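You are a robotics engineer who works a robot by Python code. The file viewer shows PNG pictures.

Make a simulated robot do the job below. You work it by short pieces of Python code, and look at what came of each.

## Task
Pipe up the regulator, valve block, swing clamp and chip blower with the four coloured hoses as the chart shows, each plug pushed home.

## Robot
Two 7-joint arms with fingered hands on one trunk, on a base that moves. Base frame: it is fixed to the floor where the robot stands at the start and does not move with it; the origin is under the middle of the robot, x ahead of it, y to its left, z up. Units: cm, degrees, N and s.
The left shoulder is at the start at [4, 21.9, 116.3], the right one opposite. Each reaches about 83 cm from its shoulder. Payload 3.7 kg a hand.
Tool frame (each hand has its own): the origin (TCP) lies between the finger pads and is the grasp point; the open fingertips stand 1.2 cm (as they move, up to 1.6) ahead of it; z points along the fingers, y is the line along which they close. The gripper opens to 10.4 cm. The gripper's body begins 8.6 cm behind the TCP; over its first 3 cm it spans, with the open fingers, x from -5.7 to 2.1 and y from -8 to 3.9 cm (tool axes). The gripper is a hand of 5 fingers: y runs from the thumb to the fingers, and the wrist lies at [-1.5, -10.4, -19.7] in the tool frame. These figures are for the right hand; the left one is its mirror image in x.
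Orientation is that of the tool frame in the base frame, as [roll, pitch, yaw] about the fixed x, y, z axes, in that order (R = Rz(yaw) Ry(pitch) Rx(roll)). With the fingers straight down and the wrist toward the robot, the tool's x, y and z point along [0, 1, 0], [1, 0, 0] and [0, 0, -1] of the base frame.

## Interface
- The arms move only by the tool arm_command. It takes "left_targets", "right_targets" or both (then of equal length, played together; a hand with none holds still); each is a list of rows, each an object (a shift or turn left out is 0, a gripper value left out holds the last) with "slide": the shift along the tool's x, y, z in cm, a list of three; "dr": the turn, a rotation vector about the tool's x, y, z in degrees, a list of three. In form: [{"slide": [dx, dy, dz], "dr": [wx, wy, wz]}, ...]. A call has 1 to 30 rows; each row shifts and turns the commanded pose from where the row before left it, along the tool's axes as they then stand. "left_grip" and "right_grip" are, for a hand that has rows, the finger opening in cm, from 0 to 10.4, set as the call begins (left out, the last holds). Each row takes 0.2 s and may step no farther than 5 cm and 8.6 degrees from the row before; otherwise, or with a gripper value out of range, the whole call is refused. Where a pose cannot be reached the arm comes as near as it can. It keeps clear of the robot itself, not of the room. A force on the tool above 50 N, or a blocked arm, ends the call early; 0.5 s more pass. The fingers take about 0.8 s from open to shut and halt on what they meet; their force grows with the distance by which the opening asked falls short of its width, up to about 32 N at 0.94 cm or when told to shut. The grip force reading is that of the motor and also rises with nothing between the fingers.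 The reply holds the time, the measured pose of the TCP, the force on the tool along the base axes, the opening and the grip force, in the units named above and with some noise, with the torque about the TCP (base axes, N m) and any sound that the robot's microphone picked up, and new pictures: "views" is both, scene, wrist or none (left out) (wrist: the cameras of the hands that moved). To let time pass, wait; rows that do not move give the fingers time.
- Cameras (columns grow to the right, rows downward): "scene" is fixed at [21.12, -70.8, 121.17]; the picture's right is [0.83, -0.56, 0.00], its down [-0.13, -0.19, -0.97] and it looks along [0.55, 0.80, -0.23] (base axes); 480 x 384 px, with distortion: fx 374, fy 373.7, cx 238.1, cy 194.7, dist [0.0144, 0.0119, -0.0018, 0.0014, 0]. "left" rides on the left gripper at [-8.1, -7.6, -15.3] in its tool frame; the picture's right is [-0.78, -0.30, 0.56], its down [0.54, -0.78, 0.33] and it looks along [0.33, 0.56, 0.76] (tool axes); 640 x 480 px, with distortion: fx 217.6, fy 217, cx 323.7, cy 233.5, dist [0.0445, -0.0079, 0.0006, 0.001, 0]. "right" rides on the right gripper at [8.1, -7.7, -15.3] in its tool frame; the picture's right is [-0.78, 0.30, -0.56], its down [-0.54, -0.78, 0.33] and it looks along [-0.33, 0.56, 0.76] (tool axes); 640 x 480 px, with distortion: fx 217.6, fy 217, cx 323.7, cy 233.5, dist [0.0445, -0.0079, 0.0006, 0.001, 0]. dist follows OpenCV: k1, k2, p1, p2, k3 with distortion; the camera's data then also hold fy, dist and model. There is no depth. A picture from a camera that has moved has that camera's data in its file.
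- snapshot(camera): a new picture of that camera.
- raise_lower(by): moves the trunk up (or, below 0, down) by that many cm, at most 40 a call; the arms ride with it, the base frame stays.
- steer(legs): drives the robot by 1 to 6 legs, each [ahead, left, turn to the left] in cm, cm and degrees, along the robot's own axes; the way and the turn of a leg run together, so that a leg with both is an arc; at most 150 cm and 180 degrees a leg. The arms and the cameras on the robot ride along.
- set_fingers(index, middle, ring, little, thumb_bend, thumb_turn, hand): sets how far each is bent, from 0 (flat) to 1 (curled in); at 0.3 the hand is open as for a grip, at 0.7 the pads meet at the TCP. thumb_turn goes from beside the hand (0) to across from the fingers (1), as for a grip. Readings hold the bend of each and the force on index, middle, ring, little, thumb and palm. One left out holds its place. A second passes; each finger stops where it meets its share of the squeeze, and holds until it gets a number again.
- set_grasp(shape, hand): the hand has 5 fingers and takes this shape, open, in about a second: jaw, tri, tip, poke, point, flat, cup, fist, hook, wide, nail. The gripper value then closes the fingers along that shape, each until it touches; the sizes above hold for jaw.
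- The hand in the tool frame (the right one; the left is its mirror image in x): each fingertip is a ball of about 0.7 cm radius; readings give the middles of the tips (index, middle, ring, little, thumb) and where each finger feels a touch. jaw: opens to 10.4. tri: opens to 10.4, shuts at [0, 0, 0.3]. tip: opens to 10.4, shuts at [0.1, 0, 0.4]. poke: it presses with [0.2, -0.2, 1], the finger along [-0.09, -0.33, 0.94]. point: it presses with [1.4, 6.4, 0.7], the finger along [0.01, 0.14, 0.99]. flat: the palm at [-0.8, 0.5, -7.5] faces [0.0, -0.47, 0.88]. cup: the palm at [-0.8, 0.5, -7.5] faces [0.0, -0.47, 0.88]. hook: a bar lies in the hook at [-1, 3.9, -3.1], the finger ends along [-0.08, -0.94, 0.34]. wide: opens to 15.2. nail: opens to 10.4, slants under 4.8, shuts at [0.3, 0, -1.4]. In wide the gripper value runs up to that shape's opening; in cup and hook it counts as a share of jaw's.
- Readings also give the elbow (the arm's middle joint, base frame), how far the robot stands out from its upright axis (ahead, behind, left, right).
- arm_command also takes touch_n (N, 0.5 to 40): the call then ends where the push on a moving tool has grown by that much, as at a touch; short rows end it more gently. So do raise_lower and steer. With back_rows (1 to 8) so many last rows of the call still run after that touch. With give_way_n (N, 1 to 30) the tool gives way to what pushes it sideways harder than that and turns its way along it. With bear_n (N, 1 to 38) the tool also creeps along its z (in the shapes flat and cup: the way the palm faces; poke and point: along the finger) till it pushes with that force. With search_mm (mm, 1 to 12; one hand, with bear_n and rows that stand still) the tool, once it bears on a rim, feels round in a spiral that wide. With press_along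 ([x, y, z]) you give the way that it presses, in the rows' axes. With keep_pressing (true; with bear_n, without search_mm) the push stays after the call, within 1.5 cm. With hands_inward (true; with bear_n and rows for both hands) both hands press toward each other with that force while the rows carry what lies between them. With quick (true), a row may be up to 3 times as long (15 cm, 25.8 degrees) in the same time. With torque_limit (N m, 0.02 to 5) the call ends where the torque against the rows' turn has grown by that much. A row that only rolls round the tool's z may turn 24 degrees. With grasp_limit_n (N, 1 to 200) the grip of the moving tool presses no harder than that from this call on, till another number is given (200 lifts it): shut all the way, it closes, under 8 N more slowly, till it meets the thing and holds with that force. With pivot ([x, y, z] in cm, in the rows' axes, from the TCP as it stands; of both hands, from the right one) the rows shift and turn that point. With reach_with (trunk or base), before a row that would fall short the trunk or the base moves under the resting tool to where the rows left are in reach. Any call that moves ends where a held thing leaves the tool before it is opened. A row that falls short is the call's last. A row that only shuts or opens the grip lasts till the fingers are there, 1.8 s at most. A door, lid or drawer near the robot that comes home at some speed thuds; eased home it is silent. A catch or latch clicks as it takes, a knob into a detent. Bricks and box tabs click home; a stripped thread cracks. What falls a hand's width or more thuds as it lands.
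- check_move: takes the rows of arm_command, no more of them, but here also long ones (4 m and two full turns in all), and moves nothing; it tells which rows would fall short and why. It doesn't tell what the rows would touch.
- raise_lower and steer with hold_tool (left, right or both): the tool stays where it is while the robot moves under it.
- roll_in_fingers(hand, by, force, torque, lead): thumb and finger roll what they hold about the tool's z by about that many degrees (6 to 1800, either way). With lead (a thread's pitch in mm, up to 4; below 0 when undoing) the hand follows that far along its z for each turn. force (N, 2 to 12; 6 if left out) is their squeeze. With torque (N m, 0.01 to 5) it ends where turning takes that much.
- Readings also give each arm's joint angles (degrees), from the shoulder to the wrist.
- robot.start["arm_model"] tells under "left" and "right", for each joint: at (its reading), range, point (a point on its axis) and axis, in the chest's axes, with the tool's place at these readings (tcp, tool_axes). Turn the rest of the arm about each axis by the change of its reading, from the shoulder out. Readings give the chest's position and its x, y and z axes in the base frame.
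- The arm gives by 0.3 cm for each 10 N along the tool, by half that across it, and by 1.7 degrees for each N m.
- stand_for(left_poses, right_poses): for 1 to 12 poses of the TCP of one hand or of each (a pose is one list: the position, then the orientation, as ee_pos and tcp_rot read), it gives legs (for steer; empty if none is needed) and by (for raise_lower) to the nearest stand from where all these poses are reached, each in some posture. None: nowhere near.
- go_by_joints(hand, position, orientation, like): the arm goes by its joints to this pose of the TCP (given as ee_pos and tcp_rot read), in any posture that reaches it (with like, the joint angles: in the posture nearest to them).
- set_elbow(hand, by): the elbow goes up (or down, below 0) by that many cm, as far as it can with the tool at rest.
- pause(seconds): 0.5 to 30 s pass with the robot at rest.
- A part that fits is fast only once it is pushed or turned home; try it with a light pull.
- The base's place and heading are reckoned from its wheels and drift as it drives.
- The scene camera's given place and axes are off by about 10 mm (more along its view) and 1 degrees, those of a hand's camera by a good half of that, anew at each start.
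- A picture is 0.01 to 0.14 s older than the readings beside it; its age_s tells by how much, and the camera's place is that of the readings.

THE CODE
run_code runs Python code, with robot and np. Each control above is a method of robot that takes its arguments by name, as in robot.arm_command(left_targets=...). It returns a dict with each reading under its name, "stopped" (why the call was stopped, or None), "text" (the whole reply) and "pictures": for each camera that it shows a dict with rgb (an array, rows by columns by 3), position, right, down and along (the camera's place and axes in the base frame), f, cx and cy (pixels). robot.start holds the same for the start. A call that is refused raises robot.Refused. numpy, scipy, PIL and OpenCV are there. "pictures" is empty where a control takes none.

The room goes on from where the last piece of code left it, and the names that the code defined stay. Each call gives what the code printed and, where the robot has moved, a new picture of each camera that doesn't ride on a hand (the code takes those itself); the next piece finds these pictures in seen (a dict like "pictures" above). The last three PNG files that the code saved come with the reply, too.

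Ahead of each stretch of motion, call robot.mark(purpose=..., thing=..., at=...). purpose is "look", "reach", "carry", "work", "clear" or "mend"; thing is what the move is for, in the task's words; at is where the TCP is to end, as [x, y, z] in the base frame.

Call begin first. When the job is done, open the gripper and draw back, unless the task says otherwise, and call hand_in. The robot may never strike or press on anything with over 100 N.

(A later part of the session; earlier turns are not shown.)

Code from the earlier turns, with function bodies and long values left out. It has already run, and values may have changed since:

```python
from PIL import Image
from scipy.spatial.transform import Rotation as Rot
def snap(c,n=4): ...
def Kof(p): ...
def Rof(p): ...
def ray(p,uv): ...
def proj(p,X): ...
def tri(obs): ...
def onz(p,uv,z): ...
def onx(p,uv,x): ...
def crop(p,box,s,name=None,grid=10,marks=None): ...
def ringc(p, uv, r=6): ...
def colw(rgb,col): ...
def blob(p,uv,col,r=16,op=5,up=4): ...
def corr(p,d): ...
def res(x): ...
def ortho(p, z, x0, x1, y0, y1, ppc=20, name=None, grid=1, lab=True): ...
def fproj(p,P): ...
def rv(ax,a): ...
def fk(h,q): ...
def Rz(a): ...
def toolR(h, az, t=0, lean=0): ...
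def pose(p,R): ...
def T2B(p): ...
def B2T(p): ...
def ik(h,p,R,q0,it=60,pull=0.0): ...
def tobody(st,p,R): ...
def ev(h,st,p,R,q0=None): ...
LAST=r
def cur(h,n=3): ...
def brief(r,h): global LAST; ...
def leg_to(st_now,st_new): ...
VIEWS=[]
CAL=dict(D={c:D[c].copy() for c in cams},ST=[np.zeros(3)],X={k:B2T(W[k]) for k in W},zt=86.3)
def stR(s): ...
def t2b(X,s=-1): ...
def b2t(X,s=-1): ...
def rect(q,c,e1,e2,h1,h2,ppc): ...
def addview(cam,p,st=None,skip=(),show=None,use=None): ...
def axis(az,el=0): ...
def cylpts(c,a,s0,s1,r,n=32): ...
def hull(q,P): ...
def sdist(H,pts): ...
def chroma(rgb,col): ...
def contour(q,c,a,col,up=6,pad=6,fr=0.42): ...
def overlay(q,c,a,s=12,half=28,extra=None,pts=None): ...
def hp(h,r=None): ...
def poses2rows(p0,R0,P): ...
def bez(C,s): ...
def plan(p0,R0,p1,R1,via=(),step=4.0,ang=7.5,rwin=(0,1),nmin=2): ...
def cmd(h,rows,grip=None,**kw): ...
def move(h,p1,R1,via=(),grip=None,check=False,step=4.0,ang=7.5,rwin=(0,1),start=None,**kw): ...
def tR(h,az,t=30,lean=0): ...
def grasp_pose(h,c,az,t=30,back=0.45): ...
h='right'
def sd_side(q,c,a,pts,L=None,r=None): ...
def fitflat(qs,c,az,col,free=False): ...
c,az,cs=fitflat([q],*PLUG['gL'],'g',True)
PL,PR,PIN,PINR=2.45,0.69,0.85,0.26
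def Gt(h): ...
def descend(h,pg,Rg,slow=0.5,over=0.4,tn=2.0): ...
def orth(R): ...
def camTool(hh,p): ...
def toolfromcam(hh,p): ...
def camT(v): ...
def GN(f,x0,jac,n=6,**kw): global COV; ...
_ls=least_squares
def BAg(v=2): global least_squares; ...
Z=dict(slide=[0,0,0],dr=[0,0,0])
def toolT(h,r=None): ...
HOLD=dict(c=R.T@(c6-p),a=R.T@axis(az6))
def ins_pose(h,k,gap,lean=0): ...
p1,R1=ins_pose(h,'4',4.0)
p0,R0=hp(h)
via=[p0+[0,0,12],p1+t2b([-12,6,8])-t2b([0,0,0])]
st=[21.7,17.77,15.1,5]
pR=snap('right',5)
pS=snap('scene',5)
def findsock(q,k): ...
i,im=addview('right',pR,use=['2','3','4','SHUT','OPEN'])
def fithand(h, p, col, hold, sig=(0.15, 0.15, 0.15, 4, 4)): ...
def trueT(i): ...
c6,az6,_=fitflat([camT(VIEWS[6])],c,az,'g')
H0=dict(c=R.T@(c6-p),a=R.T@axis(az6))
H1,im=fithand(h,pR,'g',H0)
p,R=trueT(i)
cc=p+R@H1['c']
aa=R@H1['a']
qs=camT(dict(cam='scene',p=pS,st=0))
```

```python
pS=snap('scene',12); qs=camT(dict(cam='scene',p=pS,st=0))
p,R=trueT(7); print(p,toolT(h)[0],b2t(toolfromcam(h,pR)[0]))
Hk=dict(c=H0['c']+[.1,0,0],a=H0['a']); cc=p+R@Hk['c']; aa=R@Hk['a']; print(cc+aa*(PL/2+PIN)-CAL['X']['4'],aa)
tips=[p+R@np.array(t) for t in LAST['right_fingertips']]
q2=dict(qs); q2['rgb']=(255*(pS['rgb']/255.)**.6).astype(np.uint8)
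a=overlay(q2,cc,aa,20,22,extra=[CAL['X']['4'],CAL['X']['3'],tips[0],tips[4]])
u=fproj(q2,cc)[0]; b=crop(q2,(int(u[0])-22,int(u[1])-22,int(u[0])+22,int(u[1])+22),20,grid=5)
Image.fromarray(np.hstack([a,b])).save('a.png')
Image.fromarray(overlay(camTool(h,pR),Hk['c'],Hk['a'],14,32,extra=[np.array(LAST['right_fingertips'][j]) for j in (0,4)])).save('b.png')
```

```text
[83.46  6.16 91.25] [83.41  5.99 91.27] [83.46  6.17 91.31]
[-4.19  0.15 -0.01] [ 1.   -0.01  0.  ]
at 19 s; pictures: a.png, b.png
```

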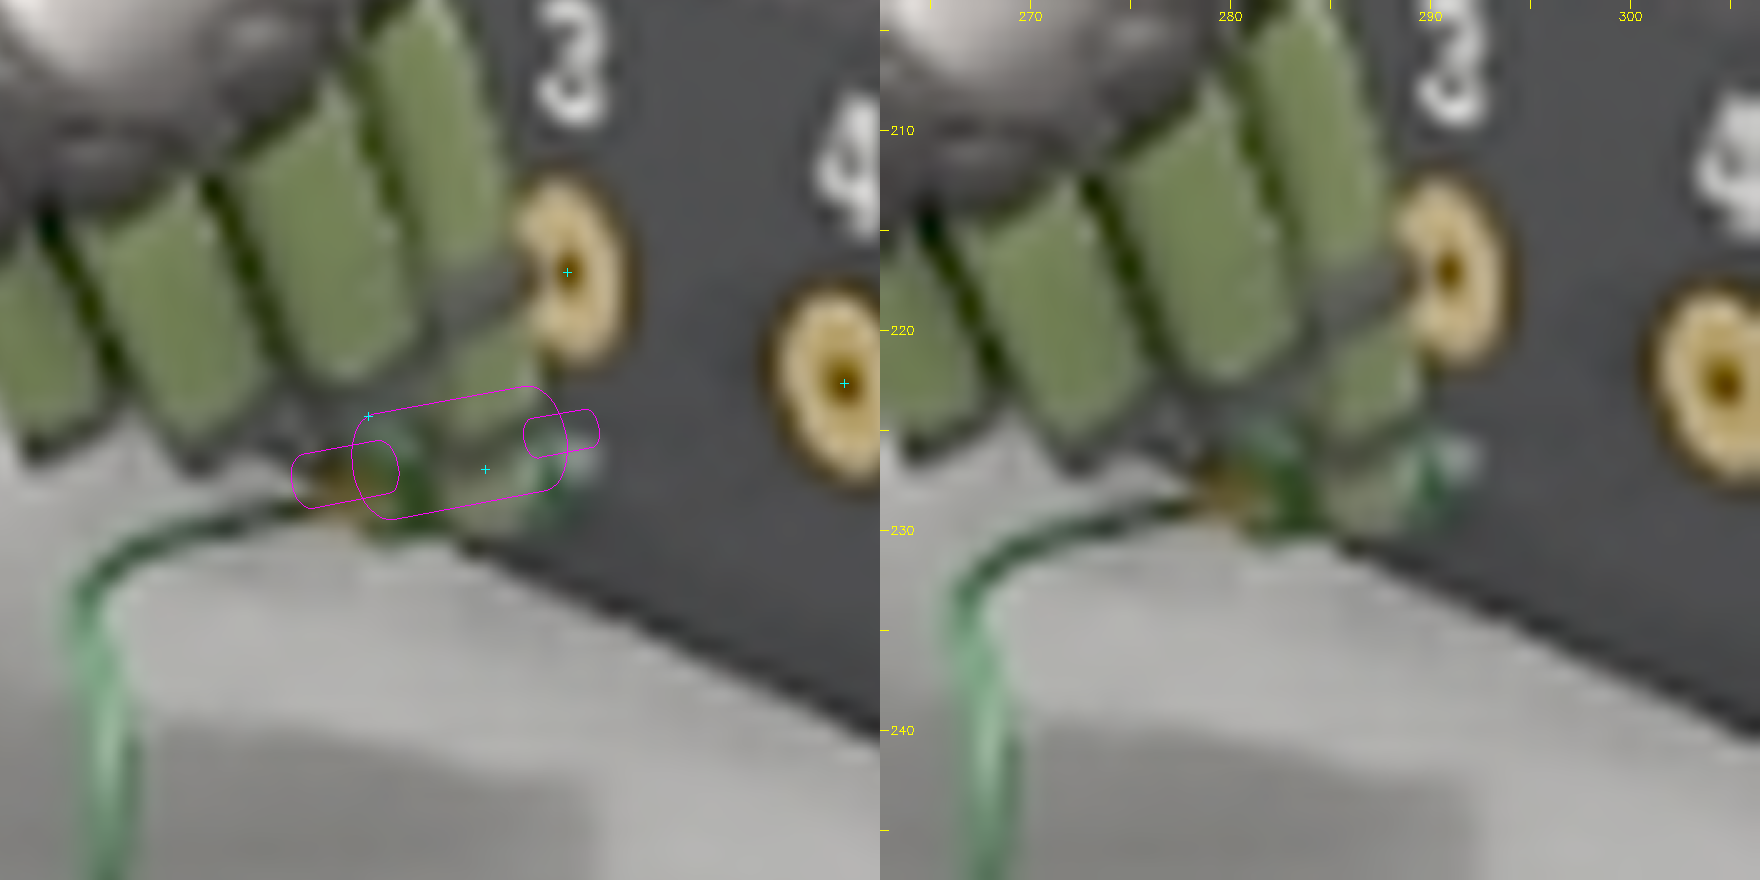

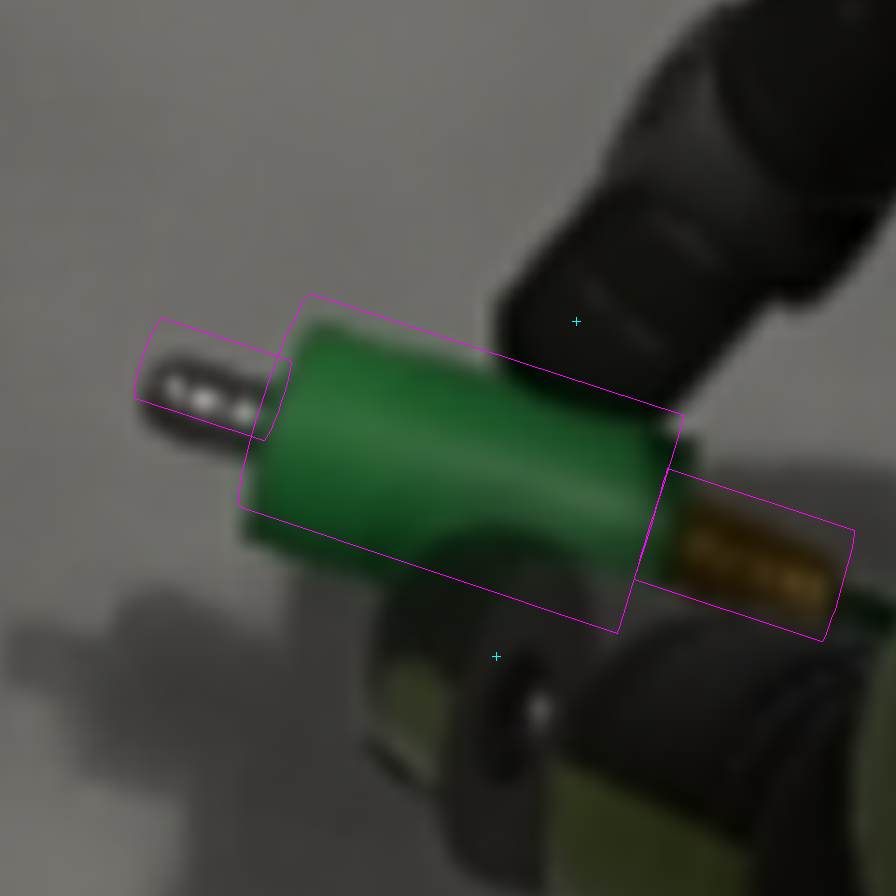

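```python
def rel(h,d,grip=None,w=(0,0,0),pivot=None,step=1.5,**kw):
    # shift by d (table axes); turn by w (degrees, table axes) about pivot (tool frame)
    p0,R0=hp(h); Rs=stR(-1)[0]; R1=Rot.from_rotvec(np.radians(Rs@np.array(w,float))).as_matrix()@R0
    p1=p0+Rs@np.array(d,float)
    if pivot is not None: p1=p1+(R0-R1)@pivot
    return cmd(h,poses2rows(p0,R0,plan(p0,R0,p1,R1,step=step)),grip,**kw)
def look(h,k,hold,use,name='a.png'):
    pH=snap(h,5); pS=snap('scene',8)
    i,im=addview(h,pH,use=use); BAg(1)
    p,R=trueT(i); cc=p+R@hold['c']; aa=R@hold['a']; print('tcp',p,'tip-socket',cc+aa*(PL/2+PIN)-CAL['X'][k],'axis',aa)
    q=camT(VIEWS[i]); qs=camT(dict(cam='scene',p=pS,st=0)); qs['rgb']=(255*(pS['rgb']/255.)**.6).astype(np.uint8)
    X=CAL['X'][k]
    Image.fromarray(np.hstack([overlay(q,cc,aa,10,42,extra=[X]),overlay(qs,cc,aa,28,15,extra=[X])])).save(name)
    return i,pH,pS
p,R=trueT(7); H1=dict(c=Hk['c']+R.T@np.array([0,0,-.37]),a=Hk['a']); print(H1)
robot.mark(purpose='carry',thing='green hose plug to block 4',at=[float(v) for v in hp(h)[0]+t2b([3.4,-.15,.37])-t2b([0,0,0])])
r=rel(h,[3.4,-.15,.37])
i,pR,pS=look(h,'4',H1,['2','3','4'])
Image.fromarray(pR['rgb']).resize((1280,960),Image.LANCZOS).save('b.png')
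```

```text
{'c': array([0.28, 0.06, 1.11]), 'a': array([ 0.87, -0.  ,  0.5 ])}
t 20.1 stop None pos [87.15, -1.47, 91.7] rot [179.8, -30.0, -4.9] F [-1.1, 0.3, 0.0] w 0.96 gf 14.4 
  q [69.9, 38.3, -82.3, 81.4, 34.3, -105.5, 160.2] elb [59.64, -13.81, 112.5] ff [11.0, 0.1, 0.1, 0.0, 11.1, 0.1] tips [0.19, 1.15, 0.47] [0.11, -1.07, 0.31]
  > right_touch: [[-0.07, 0.73, 0.52], -, -, -, [0.0, -0.75, 0.39]]
  > right joints allow a turn about the tool's z of: [30.0, -360.0]
right 8 {'2': 1.22, '3': 1.26, '4': 1.3}
cost 15.4 {'scene': array([ 0.22,  0.17,  0.5 , -0.05, -0.2 , -0.08]), 'left': array([ 0.55, -0.03,  0.99,  0.03, -0.19, -0.12]), 'right': array([-0.22, -0.16,  0.03, -0.16,  0.39, -0.34])} ST [ 0.01 -0.21 -0.09] zt 85.99 zs 90.82
  v 8 right [-0.02  0.04 -0.07  0.04  0.   -0.02] 2(-0.0,0.0) 3(0.0,0.0) 4(0.0,-0.0)
tcp [87.06  5.93 91.77] tip-socket [-0.58 -0.08  0.14] axis [ 1.   -0.01  0.  ]
at 21 s; pictures: scene, a.png, b.png
```

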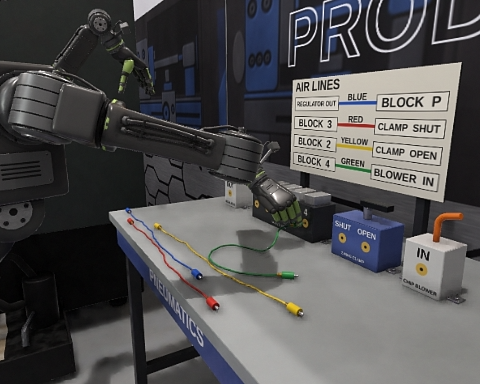

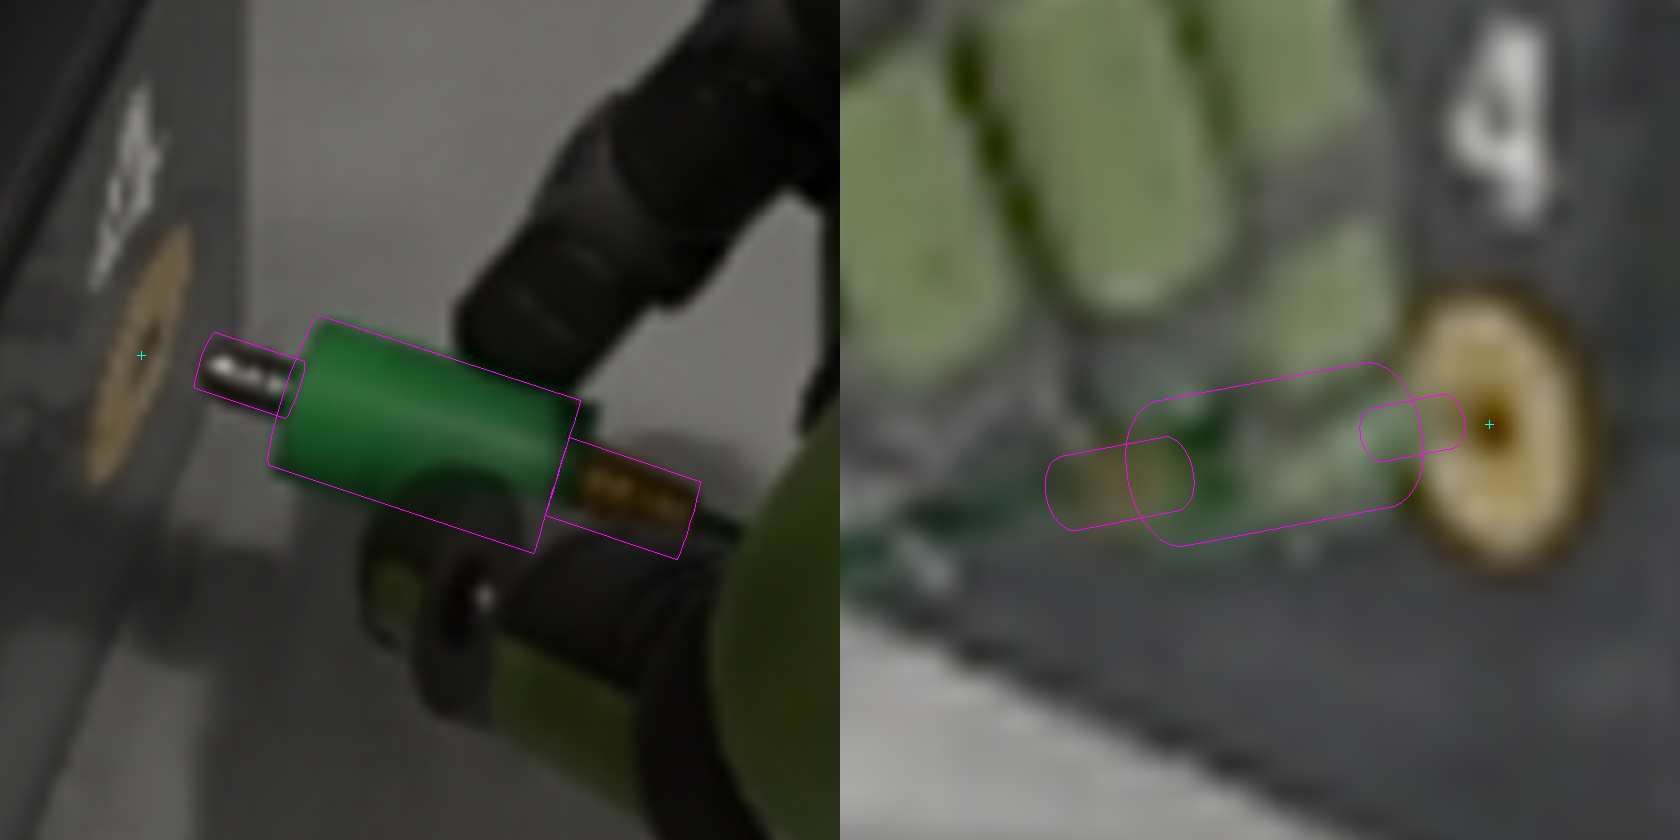

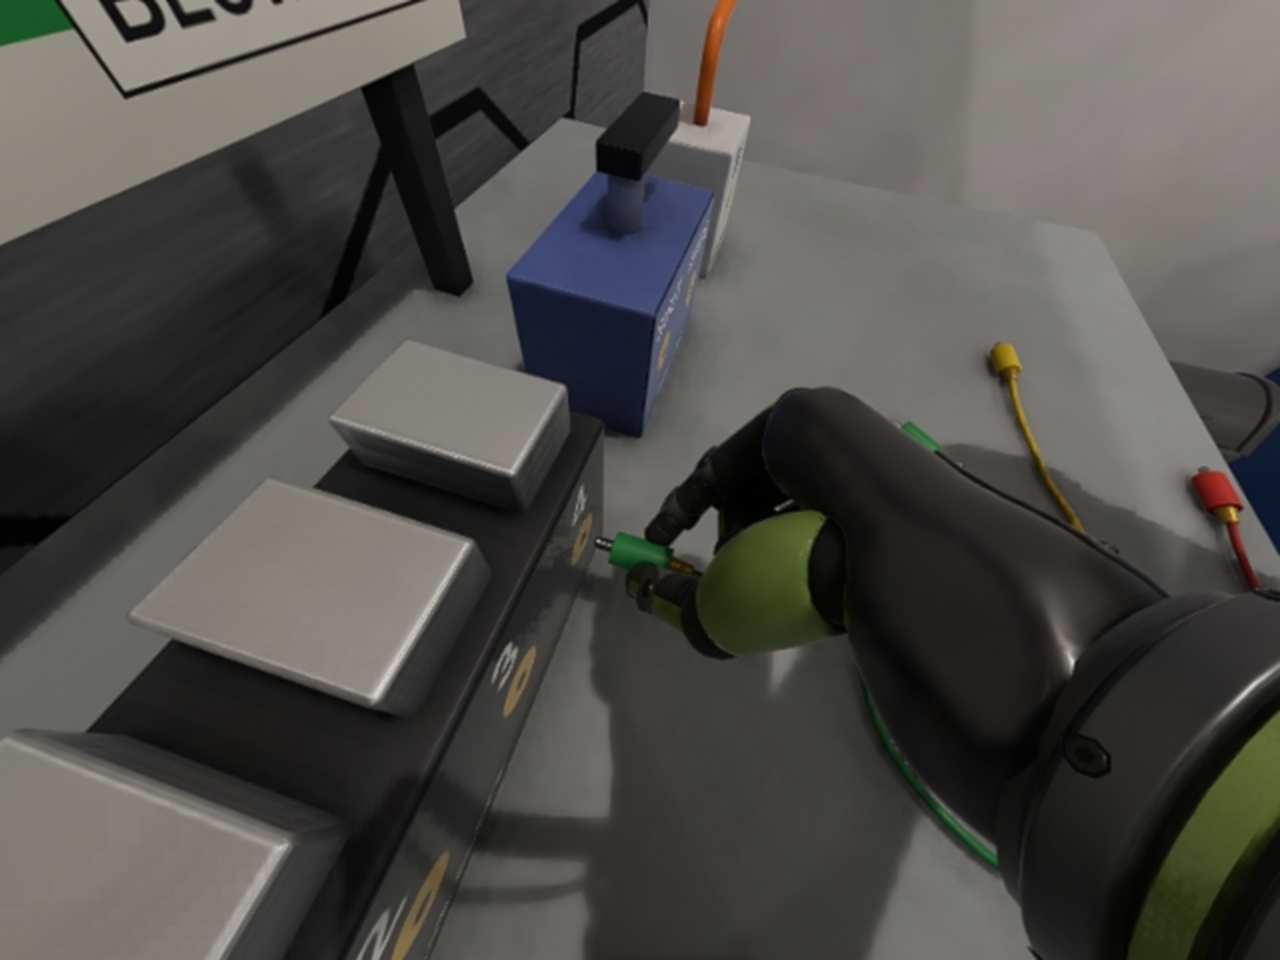

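```python
def creep(h,ds,**kw):
    p0,R0=hp(h); Rs=stR(-1)[0]
    return cmd(h,[dict(slide=[float(v) for v in R0.T@Rs@np.array(d,float)],dr=[0,0,0]) for d in ds],**kw)
robot.mark(purpose='work',thing='green hose plug into block 4',at=[float(v) for v in hp(h)[0]+t2b([1.45,0,0])-t2b([0,0,0])])
r=creep(h,[[.2,.03,-.05]]*2+[[.12,0,0]]*11,touch_n=5)
pR=snap(h,4); print(b2t(toolfromcam(h,pR)[0]),toolT(h)[0]); crop(pR,(275,235,365,315),10,'a.png')
```

```text
t 23.2 stop stopped in row 11 (right hand): the force on the tool changed by as much as was asked; the commanded pose now lies on the row's line, as far along as the tool got pos [88.17, -1.59, 91.83] rot [179.8, -30.1, -4.9] F [-2.0, -0.2, 0.5] w 0.79 gf 32.5 
  q [70.1, 37.4, -82.1, 78.6, 33.9, -104.2, 158.8] elb [59.89, -13.41, 112.65] ff [24.9, 0.1, 0.1, 0.1, 22.9, 0.0] tips [0.19, 1.04, 0.35] [-0.03, -0.94, 0.17]
  > right_touch: [[-0.02, 0.68, 0.5], -, -, -, [-0.08, -0.48, 0.37]]
  > right joints allow a turn about the tool's z of: [40.0, -360.0]
  > stopped in row 11 (right hand): the force on the tool changed by as much as was asked; the commanded pose now lies on the row's line, as far along as the tool got
[88.12  5.77 91.7 ] [87.99  5.78 91.83]
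at 23 s; pictures: scene, a.png
```

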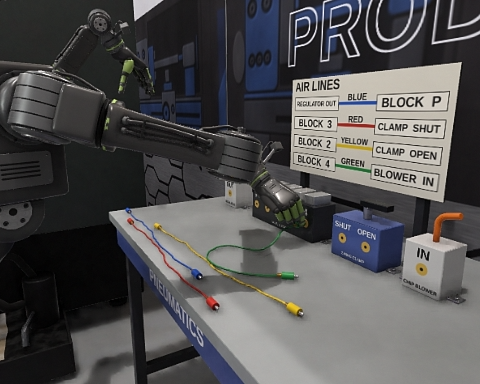

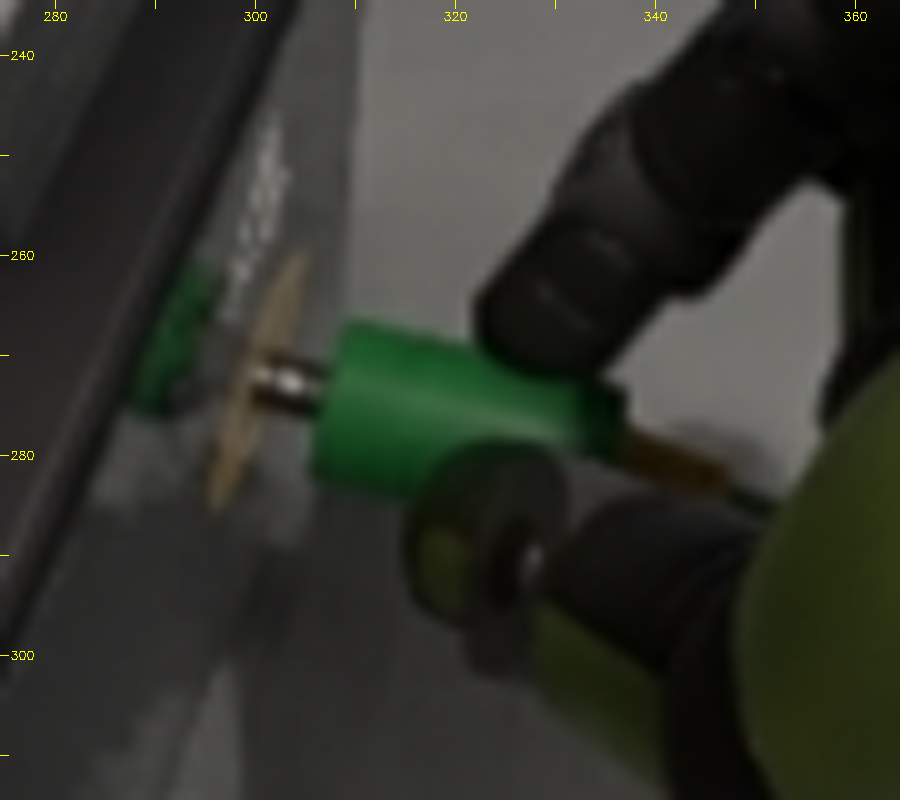

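```python
r=creep(h,[[.12,0,0]]*8,touch_n=18)
pR=snap(h,4); print(b2t(toolfromcam(h,pR)[0]),toolT(h)[0],r['right_wrist_torque']); crop(pR,(275,235,365,315),10,'a.png')
```

```text
t 24.9 stop None pos [88.53, -1.7, 91.74] rot [179.8, -29.6, -4.7] F [-13.6, -1.4, 2.9] w 0.79 gf 31.5 
  q [70.2, 36.7, -81.9, 76.4, 33.9, -103.3, 157.4] elb [60.1, -12.79, 112.12] ff [26.9, 0.1, 0.0, 0.1, 23.8, 0.0] tips [0.19, 1.04, 0.35] [-0.25, -0.88, 0.14]
  > right_touch: [[0.01, 0.78, 0.56], -, -, -, [-0.27, -0.53, 0.38]]
  > right joints allow a turn about the tool's z of: [90.0, -360.0]
[88.34  5.78 91.68] [88.36  5.7  91.74] [0.0, 0.07, -0.05]
at 25 s; pictures: scene, a.png
```

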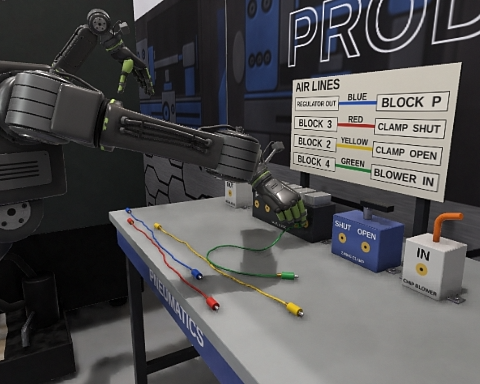

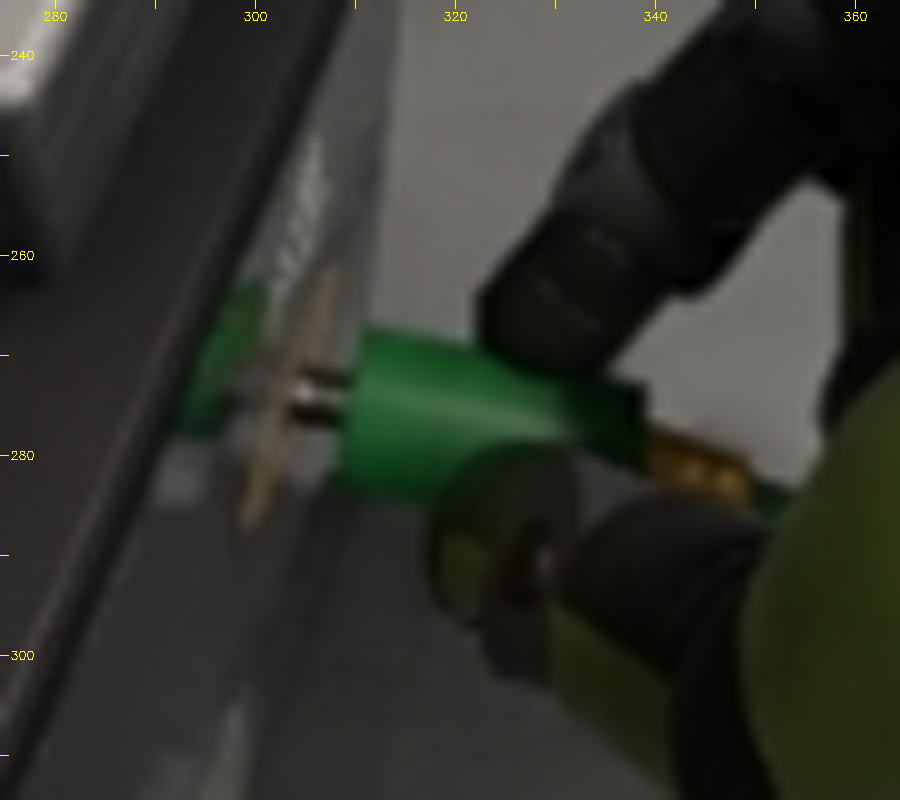

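```python
pS=snap('scene',12); pR=snap(h,8); qs=camT(dict(cam='scene',p=pS,st=0)); qs['rgb']=(255*(pS['rgb']/255.)**.6).astype(np.uint8)
X=CAL['X']['4']; cc=X-np.array([.5+PL/2,0,0])
u=fproj(qs,cc)[0]; b=crop(qs,(int(u[0])-18,int(u[1])-18,int(u[0])+18,int(u[1])+18),24,grid=5)
Image.fromarray(np.hstack([overlay(qs,cc,axis(0),24,18,extra=[X]),b])).save('a.png')
q=camT(dict(cam=h,p=pR,st=1)); q['rgb']=(255*(pR['rgb']/255.)**.6).astype(np.uint8)
Image.fromarray(overlay(q,cc,axis(0),14,36,extra=[X])).save('b.png')
```

```text
at 25 s; pictures: a.png, b.png
```

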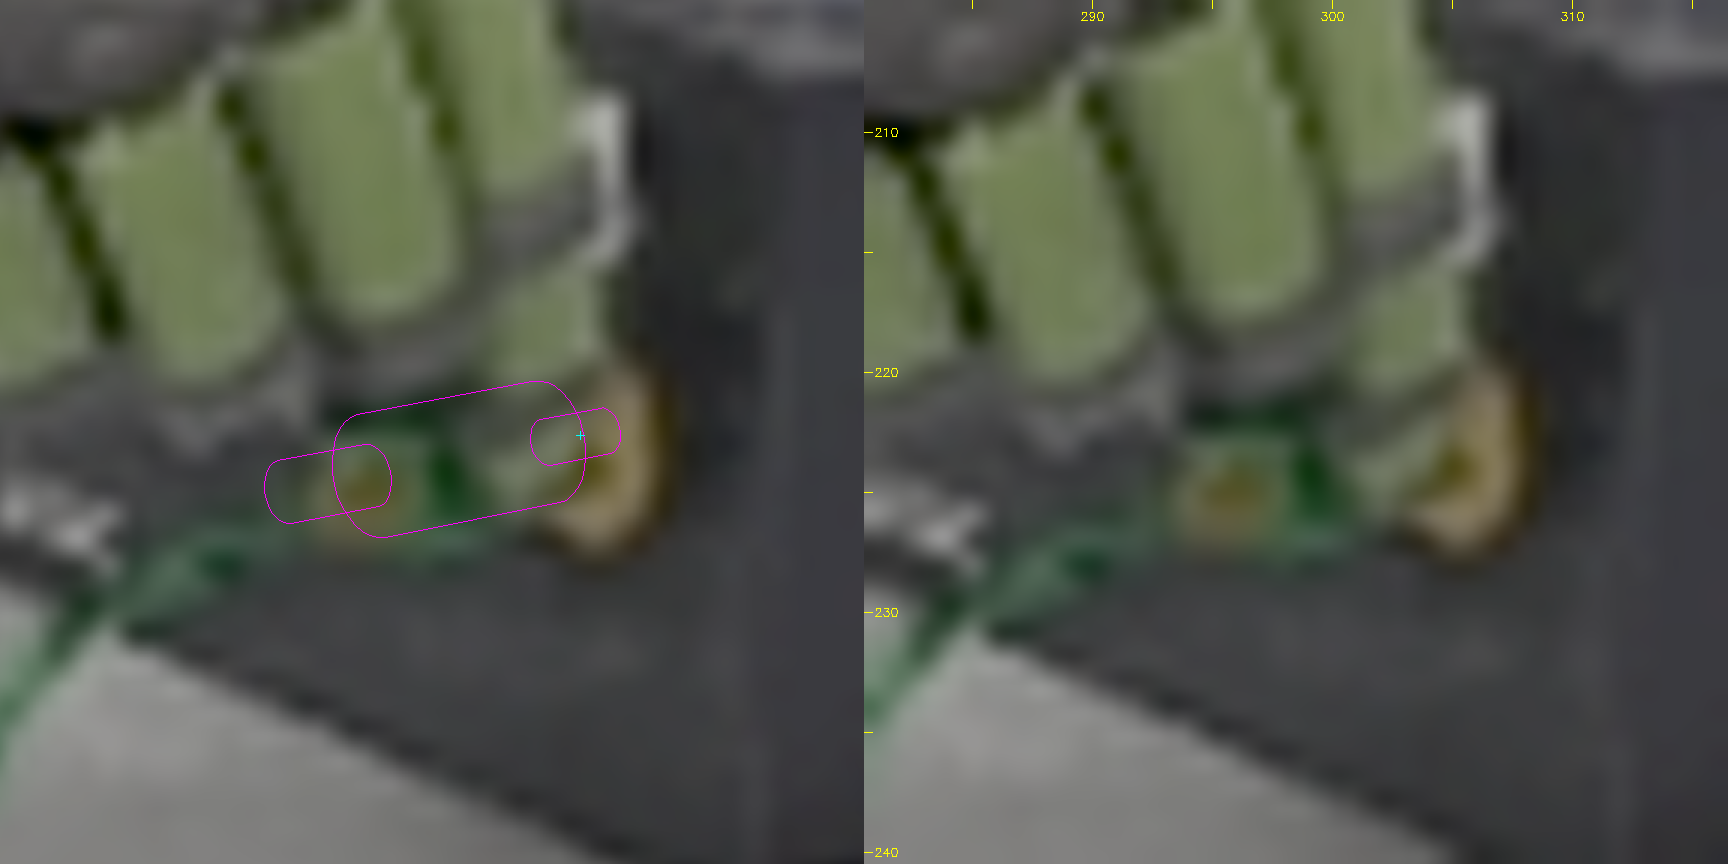

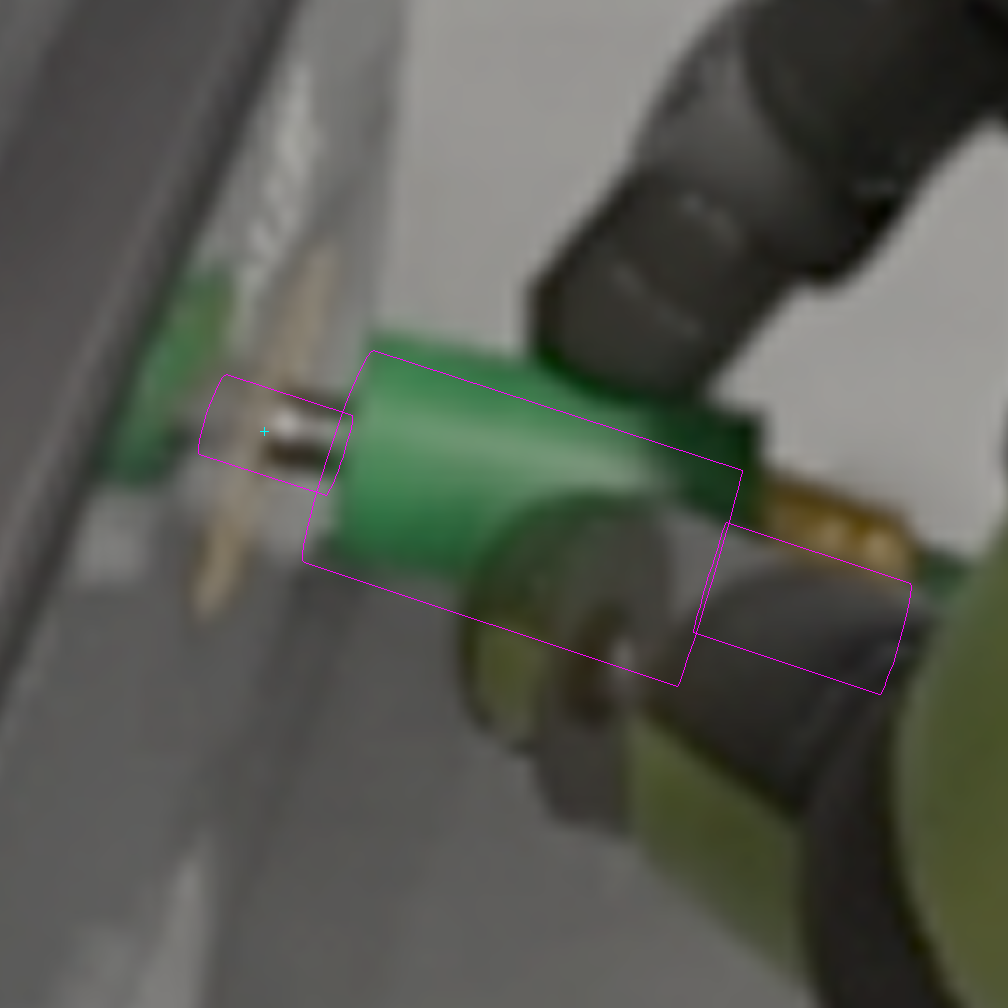

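```python
def creep2(h,steps,**kw):
    # steps: (shift in table axes, turn in table axes) about the pinch
    p0,R0=hp(h); Rs=stR(-1)[0]; P=[];p,R=p0,R0;G=np.array([0,0,.5])
    for d,w in steps:
        R1=Rot.from_rotvec(np.radians(Rs@np.array(w,float))).as_matrix()@R; p=p+Rs@np.array(d,float)+(R-R1)@G; R=R1; P.append((p,R))
    r=cmd(h,poses2rows(p0,R0,P),**kw); print('  F table',Rs.T@np.array(r[h+'_force']),'tq',Rs.T@np.array(r[h+'_wrist_torque']),'tcp',toolT(h)[0]); return r
O3=[0,0,0]
r=creep2(h,[([.03,.11,.04],[0,0,-1.2])]*3+[([.1,0,0],O3)]*4,touch_n=10)
pR=snap(h,4); print(b2t(toolfromcam(h,pR)[0])); crop(pR,(275,235,365,315),10,'a.png')
```

```text
t 26.4 stop stopped in row 5 (right hand): the held thing left the tool; the commanded pose is now the measured one pos [89.29, -1.44, 92.42] rot [179.7, -30.3, -8.1] F [-0.9, -2.5, 1.4] w 0.39 gf 5.4 
  q [70.9, 34.4, -81.0, 73.0, 33.8, -105.1, 158.6] elb [60.3, -11.69, 112.45] ff [0.0, 0.0, 0.0, 0.0, 0.0, 0.1] tips [0.1, 0.79, 0.28] [-0.01, -0.5, 0.21]
  > right joints allow a turn about the tool's z of: [50.0, -360.0]
  > stopped in row 5 (right hand): the held thing left the tool; the commanded pose is now the measured one
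  F table [-0.69 -2.57  1.4 ] tq [-0.02  0.01  0.  ] tcp [89.1   6.02 92.42]
[89.19  6.12 92.35]
at 26 s; pictures: scene, a.png
```

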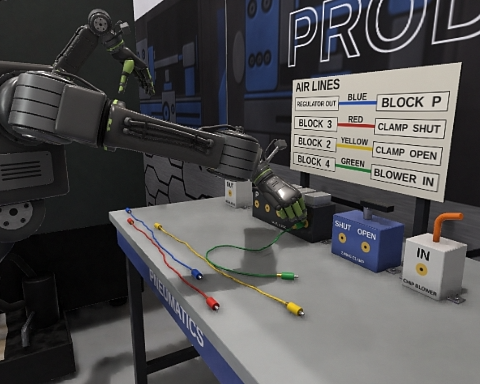

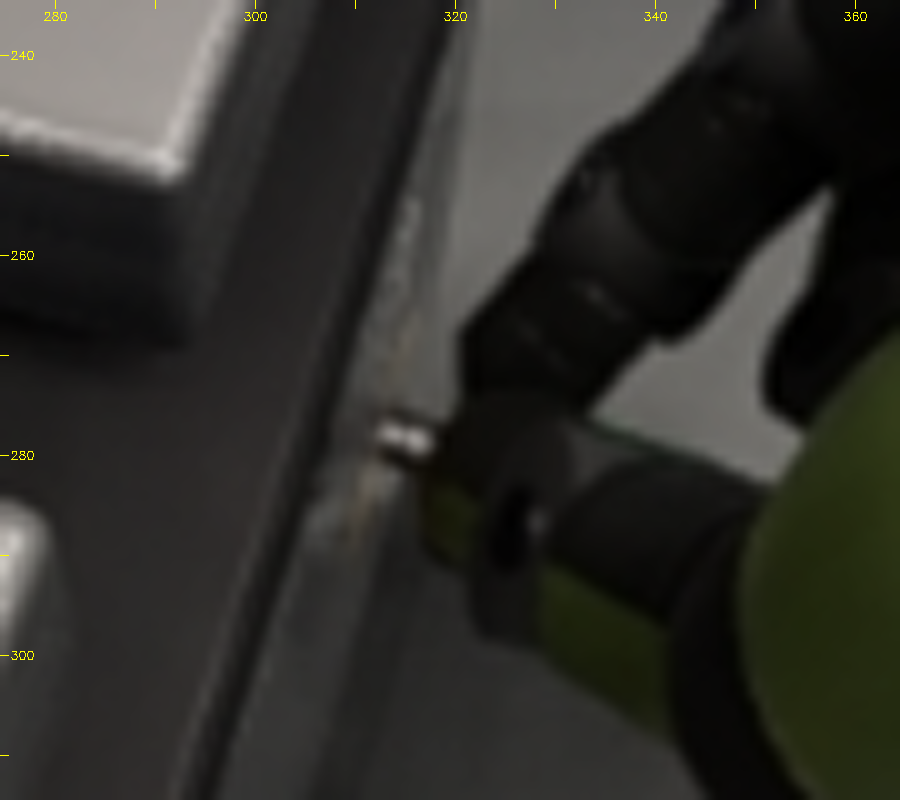

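```python
print(r['text'])
pS=snap('scene',12); pR=snap(h,8); qs=camT(dict(cam='scene',p=pS,st=0)); qs['rgb']=(255*(pS['rgb']/255.)**.6).astype(np.uint8)
X=CAL['X']['4']; cc=X-np.array([.55+PL/2,0,0])
u=fproj(qs,cc)[0]; b=crop(qs,(int(u[0])-24,int(u[1])-24,int(u[0])+24,int(u[1])+24),18,grid=5)
Image.fromarray(np.hstack([overlay(qs,cc,axis(0),18,24,extra=[X]),b])).save('a.png')
q=camT(dict(cam=h,p=pR,st=1)); q['rgb']=(255*(pR['rgb']/255.)**.6).astype(np.uint8)
Image.fromarray(overlay(q,cc,axis(0),10,50,extra=[X])).save('b.png')
```

```text
t: 26.4
left_ee_pos: [67.27, 54.93, 126.42]
left_tcp_rot: [-179.9, 0.0, 105.1]
left_force: [0.0, 0.3, 0.2]
left_wrist_torque: [0.01, -0.02, 0.0]
left_gripper_width: 10.36
left_grasp_force: 0.1
left_shape: jaw
left_bend: [0.3, 0.3, 0.3, 0.3, 0.3, 0.97]
left_finger forces: [0.1, 0.0, 0.0, 0.1, 0.0, 0.0]
left_fingertips: [[-0.58, 5.84, 0.36], [1.13, 5.96, 0.33], [2.77, 5.96, -0.08], [4.26, 5.68, -1.85], [0.01, -5.92, 0.19]]
left_joint angles: [94.7, 38.2, -45.3, 88.3, 62.7, -110.2, 35.2]
left_elbow: [39.55, 64.21, 124.67]
right_ee_pos: [89.29, -1.44, 92.42]
right_tcp_rot: [179.7, -30.3, -8.1]
right_force: [-0.9, -2.5, 1.4]
right_wrist_torque: [-0.02, 0.01, 0.0]
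right_gripper_width: 0.39
right_grasp_force: 5.4
right_shape: tip
right_bend: [0.7, 0.94, 0.96, 0.97, 0.73, 1.0]
right_finger forces: [0.0, 0.0, 0.0, 0.0, 0.0, 0.1]
right_fingertips: [[0.1, 0.79, 0.28], [-0.92, -0.4, -4.95], [-2.54, -0.72, -5.74], [-3.58, -0.76, -6.27], [-0.01, -0.5, 0.21]]
right_joint angles: [70.9, 34.4, -81.0, 73.0, 33.8, -105.1, 158.6]
right_elbow: [60.3, -11.69, 112.45]
right joints allow a turn about the tool's z of: [50.0, -360.0]
trunk travel left (down, up): [-44.9, 2.3]
robot x, y, heading: [21.71, 17.77, 15.1]
stands out: [61.9, 30.7, 48.3, 45.3]
chest position: [22.03, 17.6, 120.98]
chest axes: [[0.9653, 0.2612, -0.003], [-0.2612, 0.9653, 0.0003], [0.003, 0.0005, 1.0]]
stopped in row 5 (right hand): the held thing left the tool; the commanded pose is now the measured one
at 26 s; pictures: a.png, b.png
```

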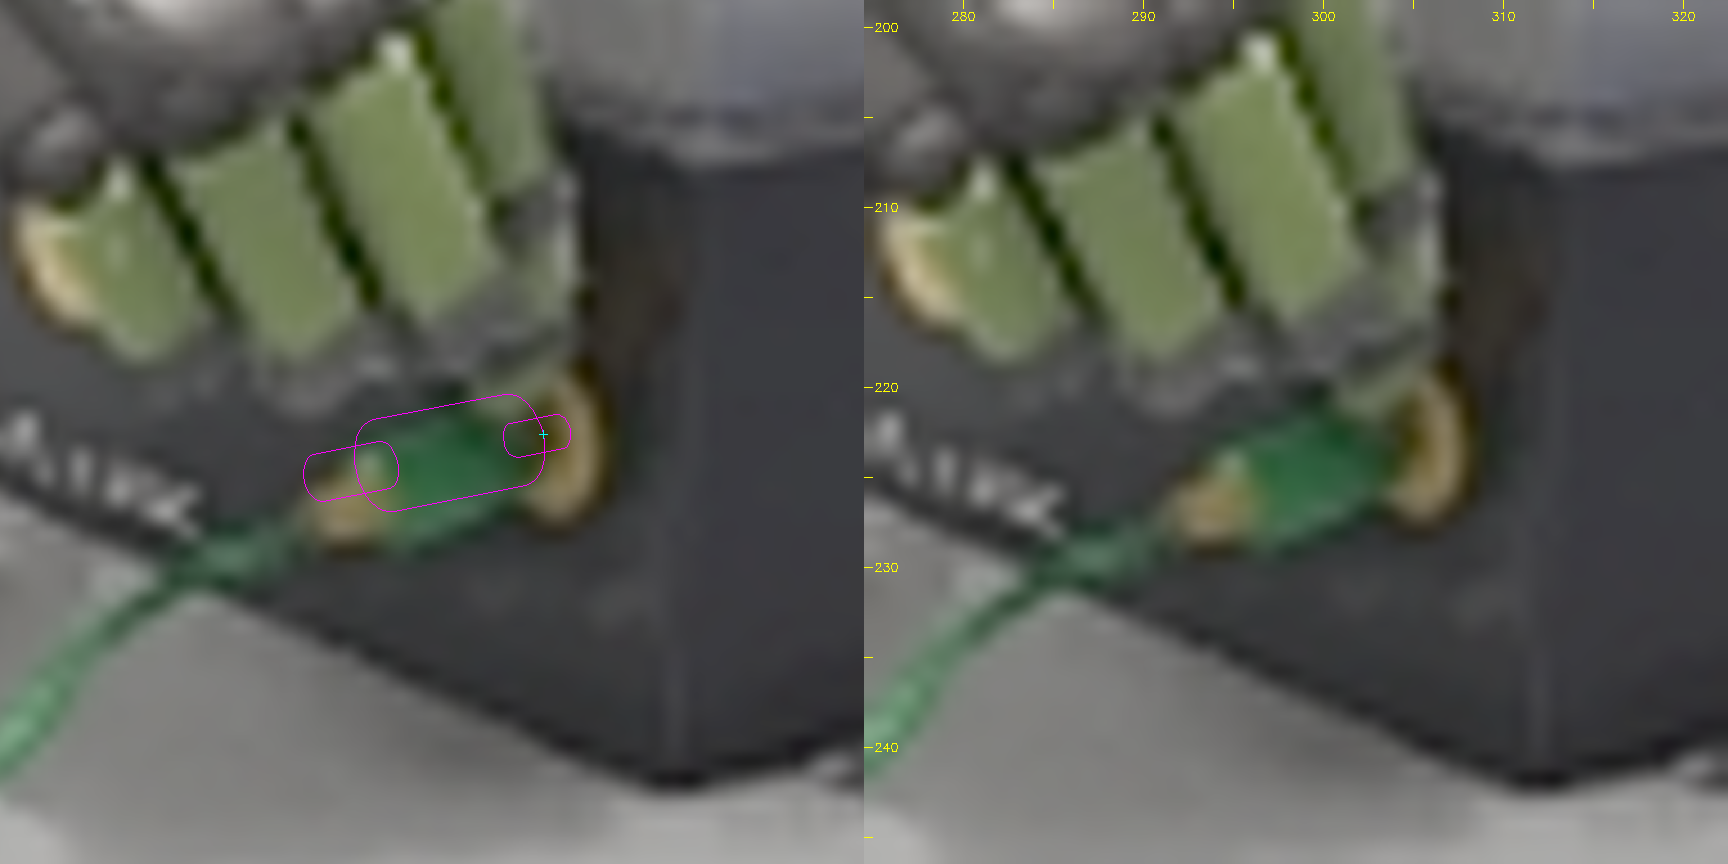

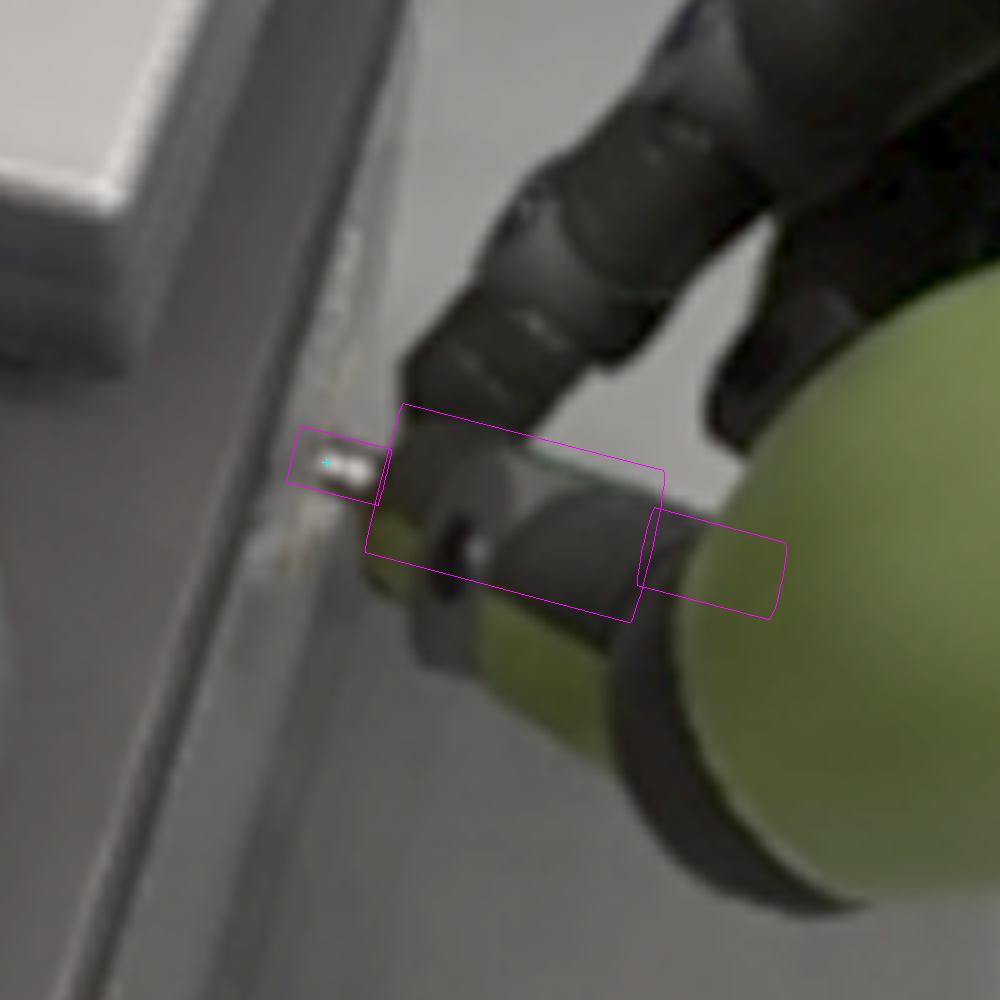

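```python
def goT(h,pT,RT_,grip=None,via=(),pre=0,start=None,step=1.5,ang=5,rwin=(0,1),**kw):
    Rs=stR(-1)[0]; p0,R0=start or hp(h)
    rows=[Z]*pre+poses2rows(p0,R0,plan(p0,R0,t2b(pT),Rs@RT_,[t2b(v) for v in via],step,ang,rwin))
    r=cmd(h,rows,grip,**kw); print('  F table',Rs.T@np.array(r[h+'_force']),'tcp',toolT(h)[0],'aim',np.array(pT)); return r
robot.mark(purpose='mend',thing='green hose plug in block 4',at=[float(v) for v in t2b([88.2,5.93,90.63])])
r=goT(h,[88.2,5.93,90.63],toolR(h,0,38),grip=2.9,pre=1,via=[[88.4,5.95,92.0]],start=toolfromcam(h,pR),step=1.0)
def look2(h,k,cc,aa,name='a.png'):
    pH=snap(h,5); pS=snap('scene',8); X=CAL['X'][k]
    q=camT(dict(cam=h,p=pH,st=len(CAL['ST'])-1)); q['rgb']=(255*(pH['rgb']/255.)**.7).astype(np.uint8)
    qs=camT(dict(cam='scene',p=pS,st=0)); qs['rgb']=(255*(pS['rgb']/255.)**.6).astype(np.uint8)
    p,R=toolfromcam(h,pH); tips=[b2t(p+R@np.array(LAST[h+'_fingertips'][j])) for j in (0,4)]; print('tcp',b2t(p),'tips',tips)
    Image.fromarray(np.hstack([overlay(q,cc,aa,10,42,extra=[X]+tips),overlay(qs,cc,aa,21,20,extra=[X]+tips)])).save(name); return pH,pS
aa=axis(0,10); cc=CAL['X']['4']+[.1,0,0]-aa*(.65+PL/2)
pR,pS=look2(h,'4',cc,aa)
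```

```text
t 28.8 stop None pos [88.26, -1.51, 90.57] rot [180.0, -37.9, -4.4] F [0.7, -0.1, 0.0] w 2.63 gf 0.1 
  q [66.7, 38.5, -83.1, 82.4, 26.6, -101.9, 166.1] elb [59.12, -13.96, 111.16] ff [0.1, 0.1, 0.1, 0.1, 0.0, 0.1] tips [-0.01, 2.17, 0.31] [-0.01, -2.22, 0.38]
  > right joints allow a turn about the tool's z of: [170.0, -360.0]
  F table [ 0.71 -0.04  0.  ] tcp [88.08  5.87 90.57] aim [88.2   5.93 90.63]
tcp [88.12  5.85 90.53] tips [array([88.32,  3.68, 90.28]), array([88.33,  8.07, 90.23])]
at 29 s; pictures: scene, a.png
```

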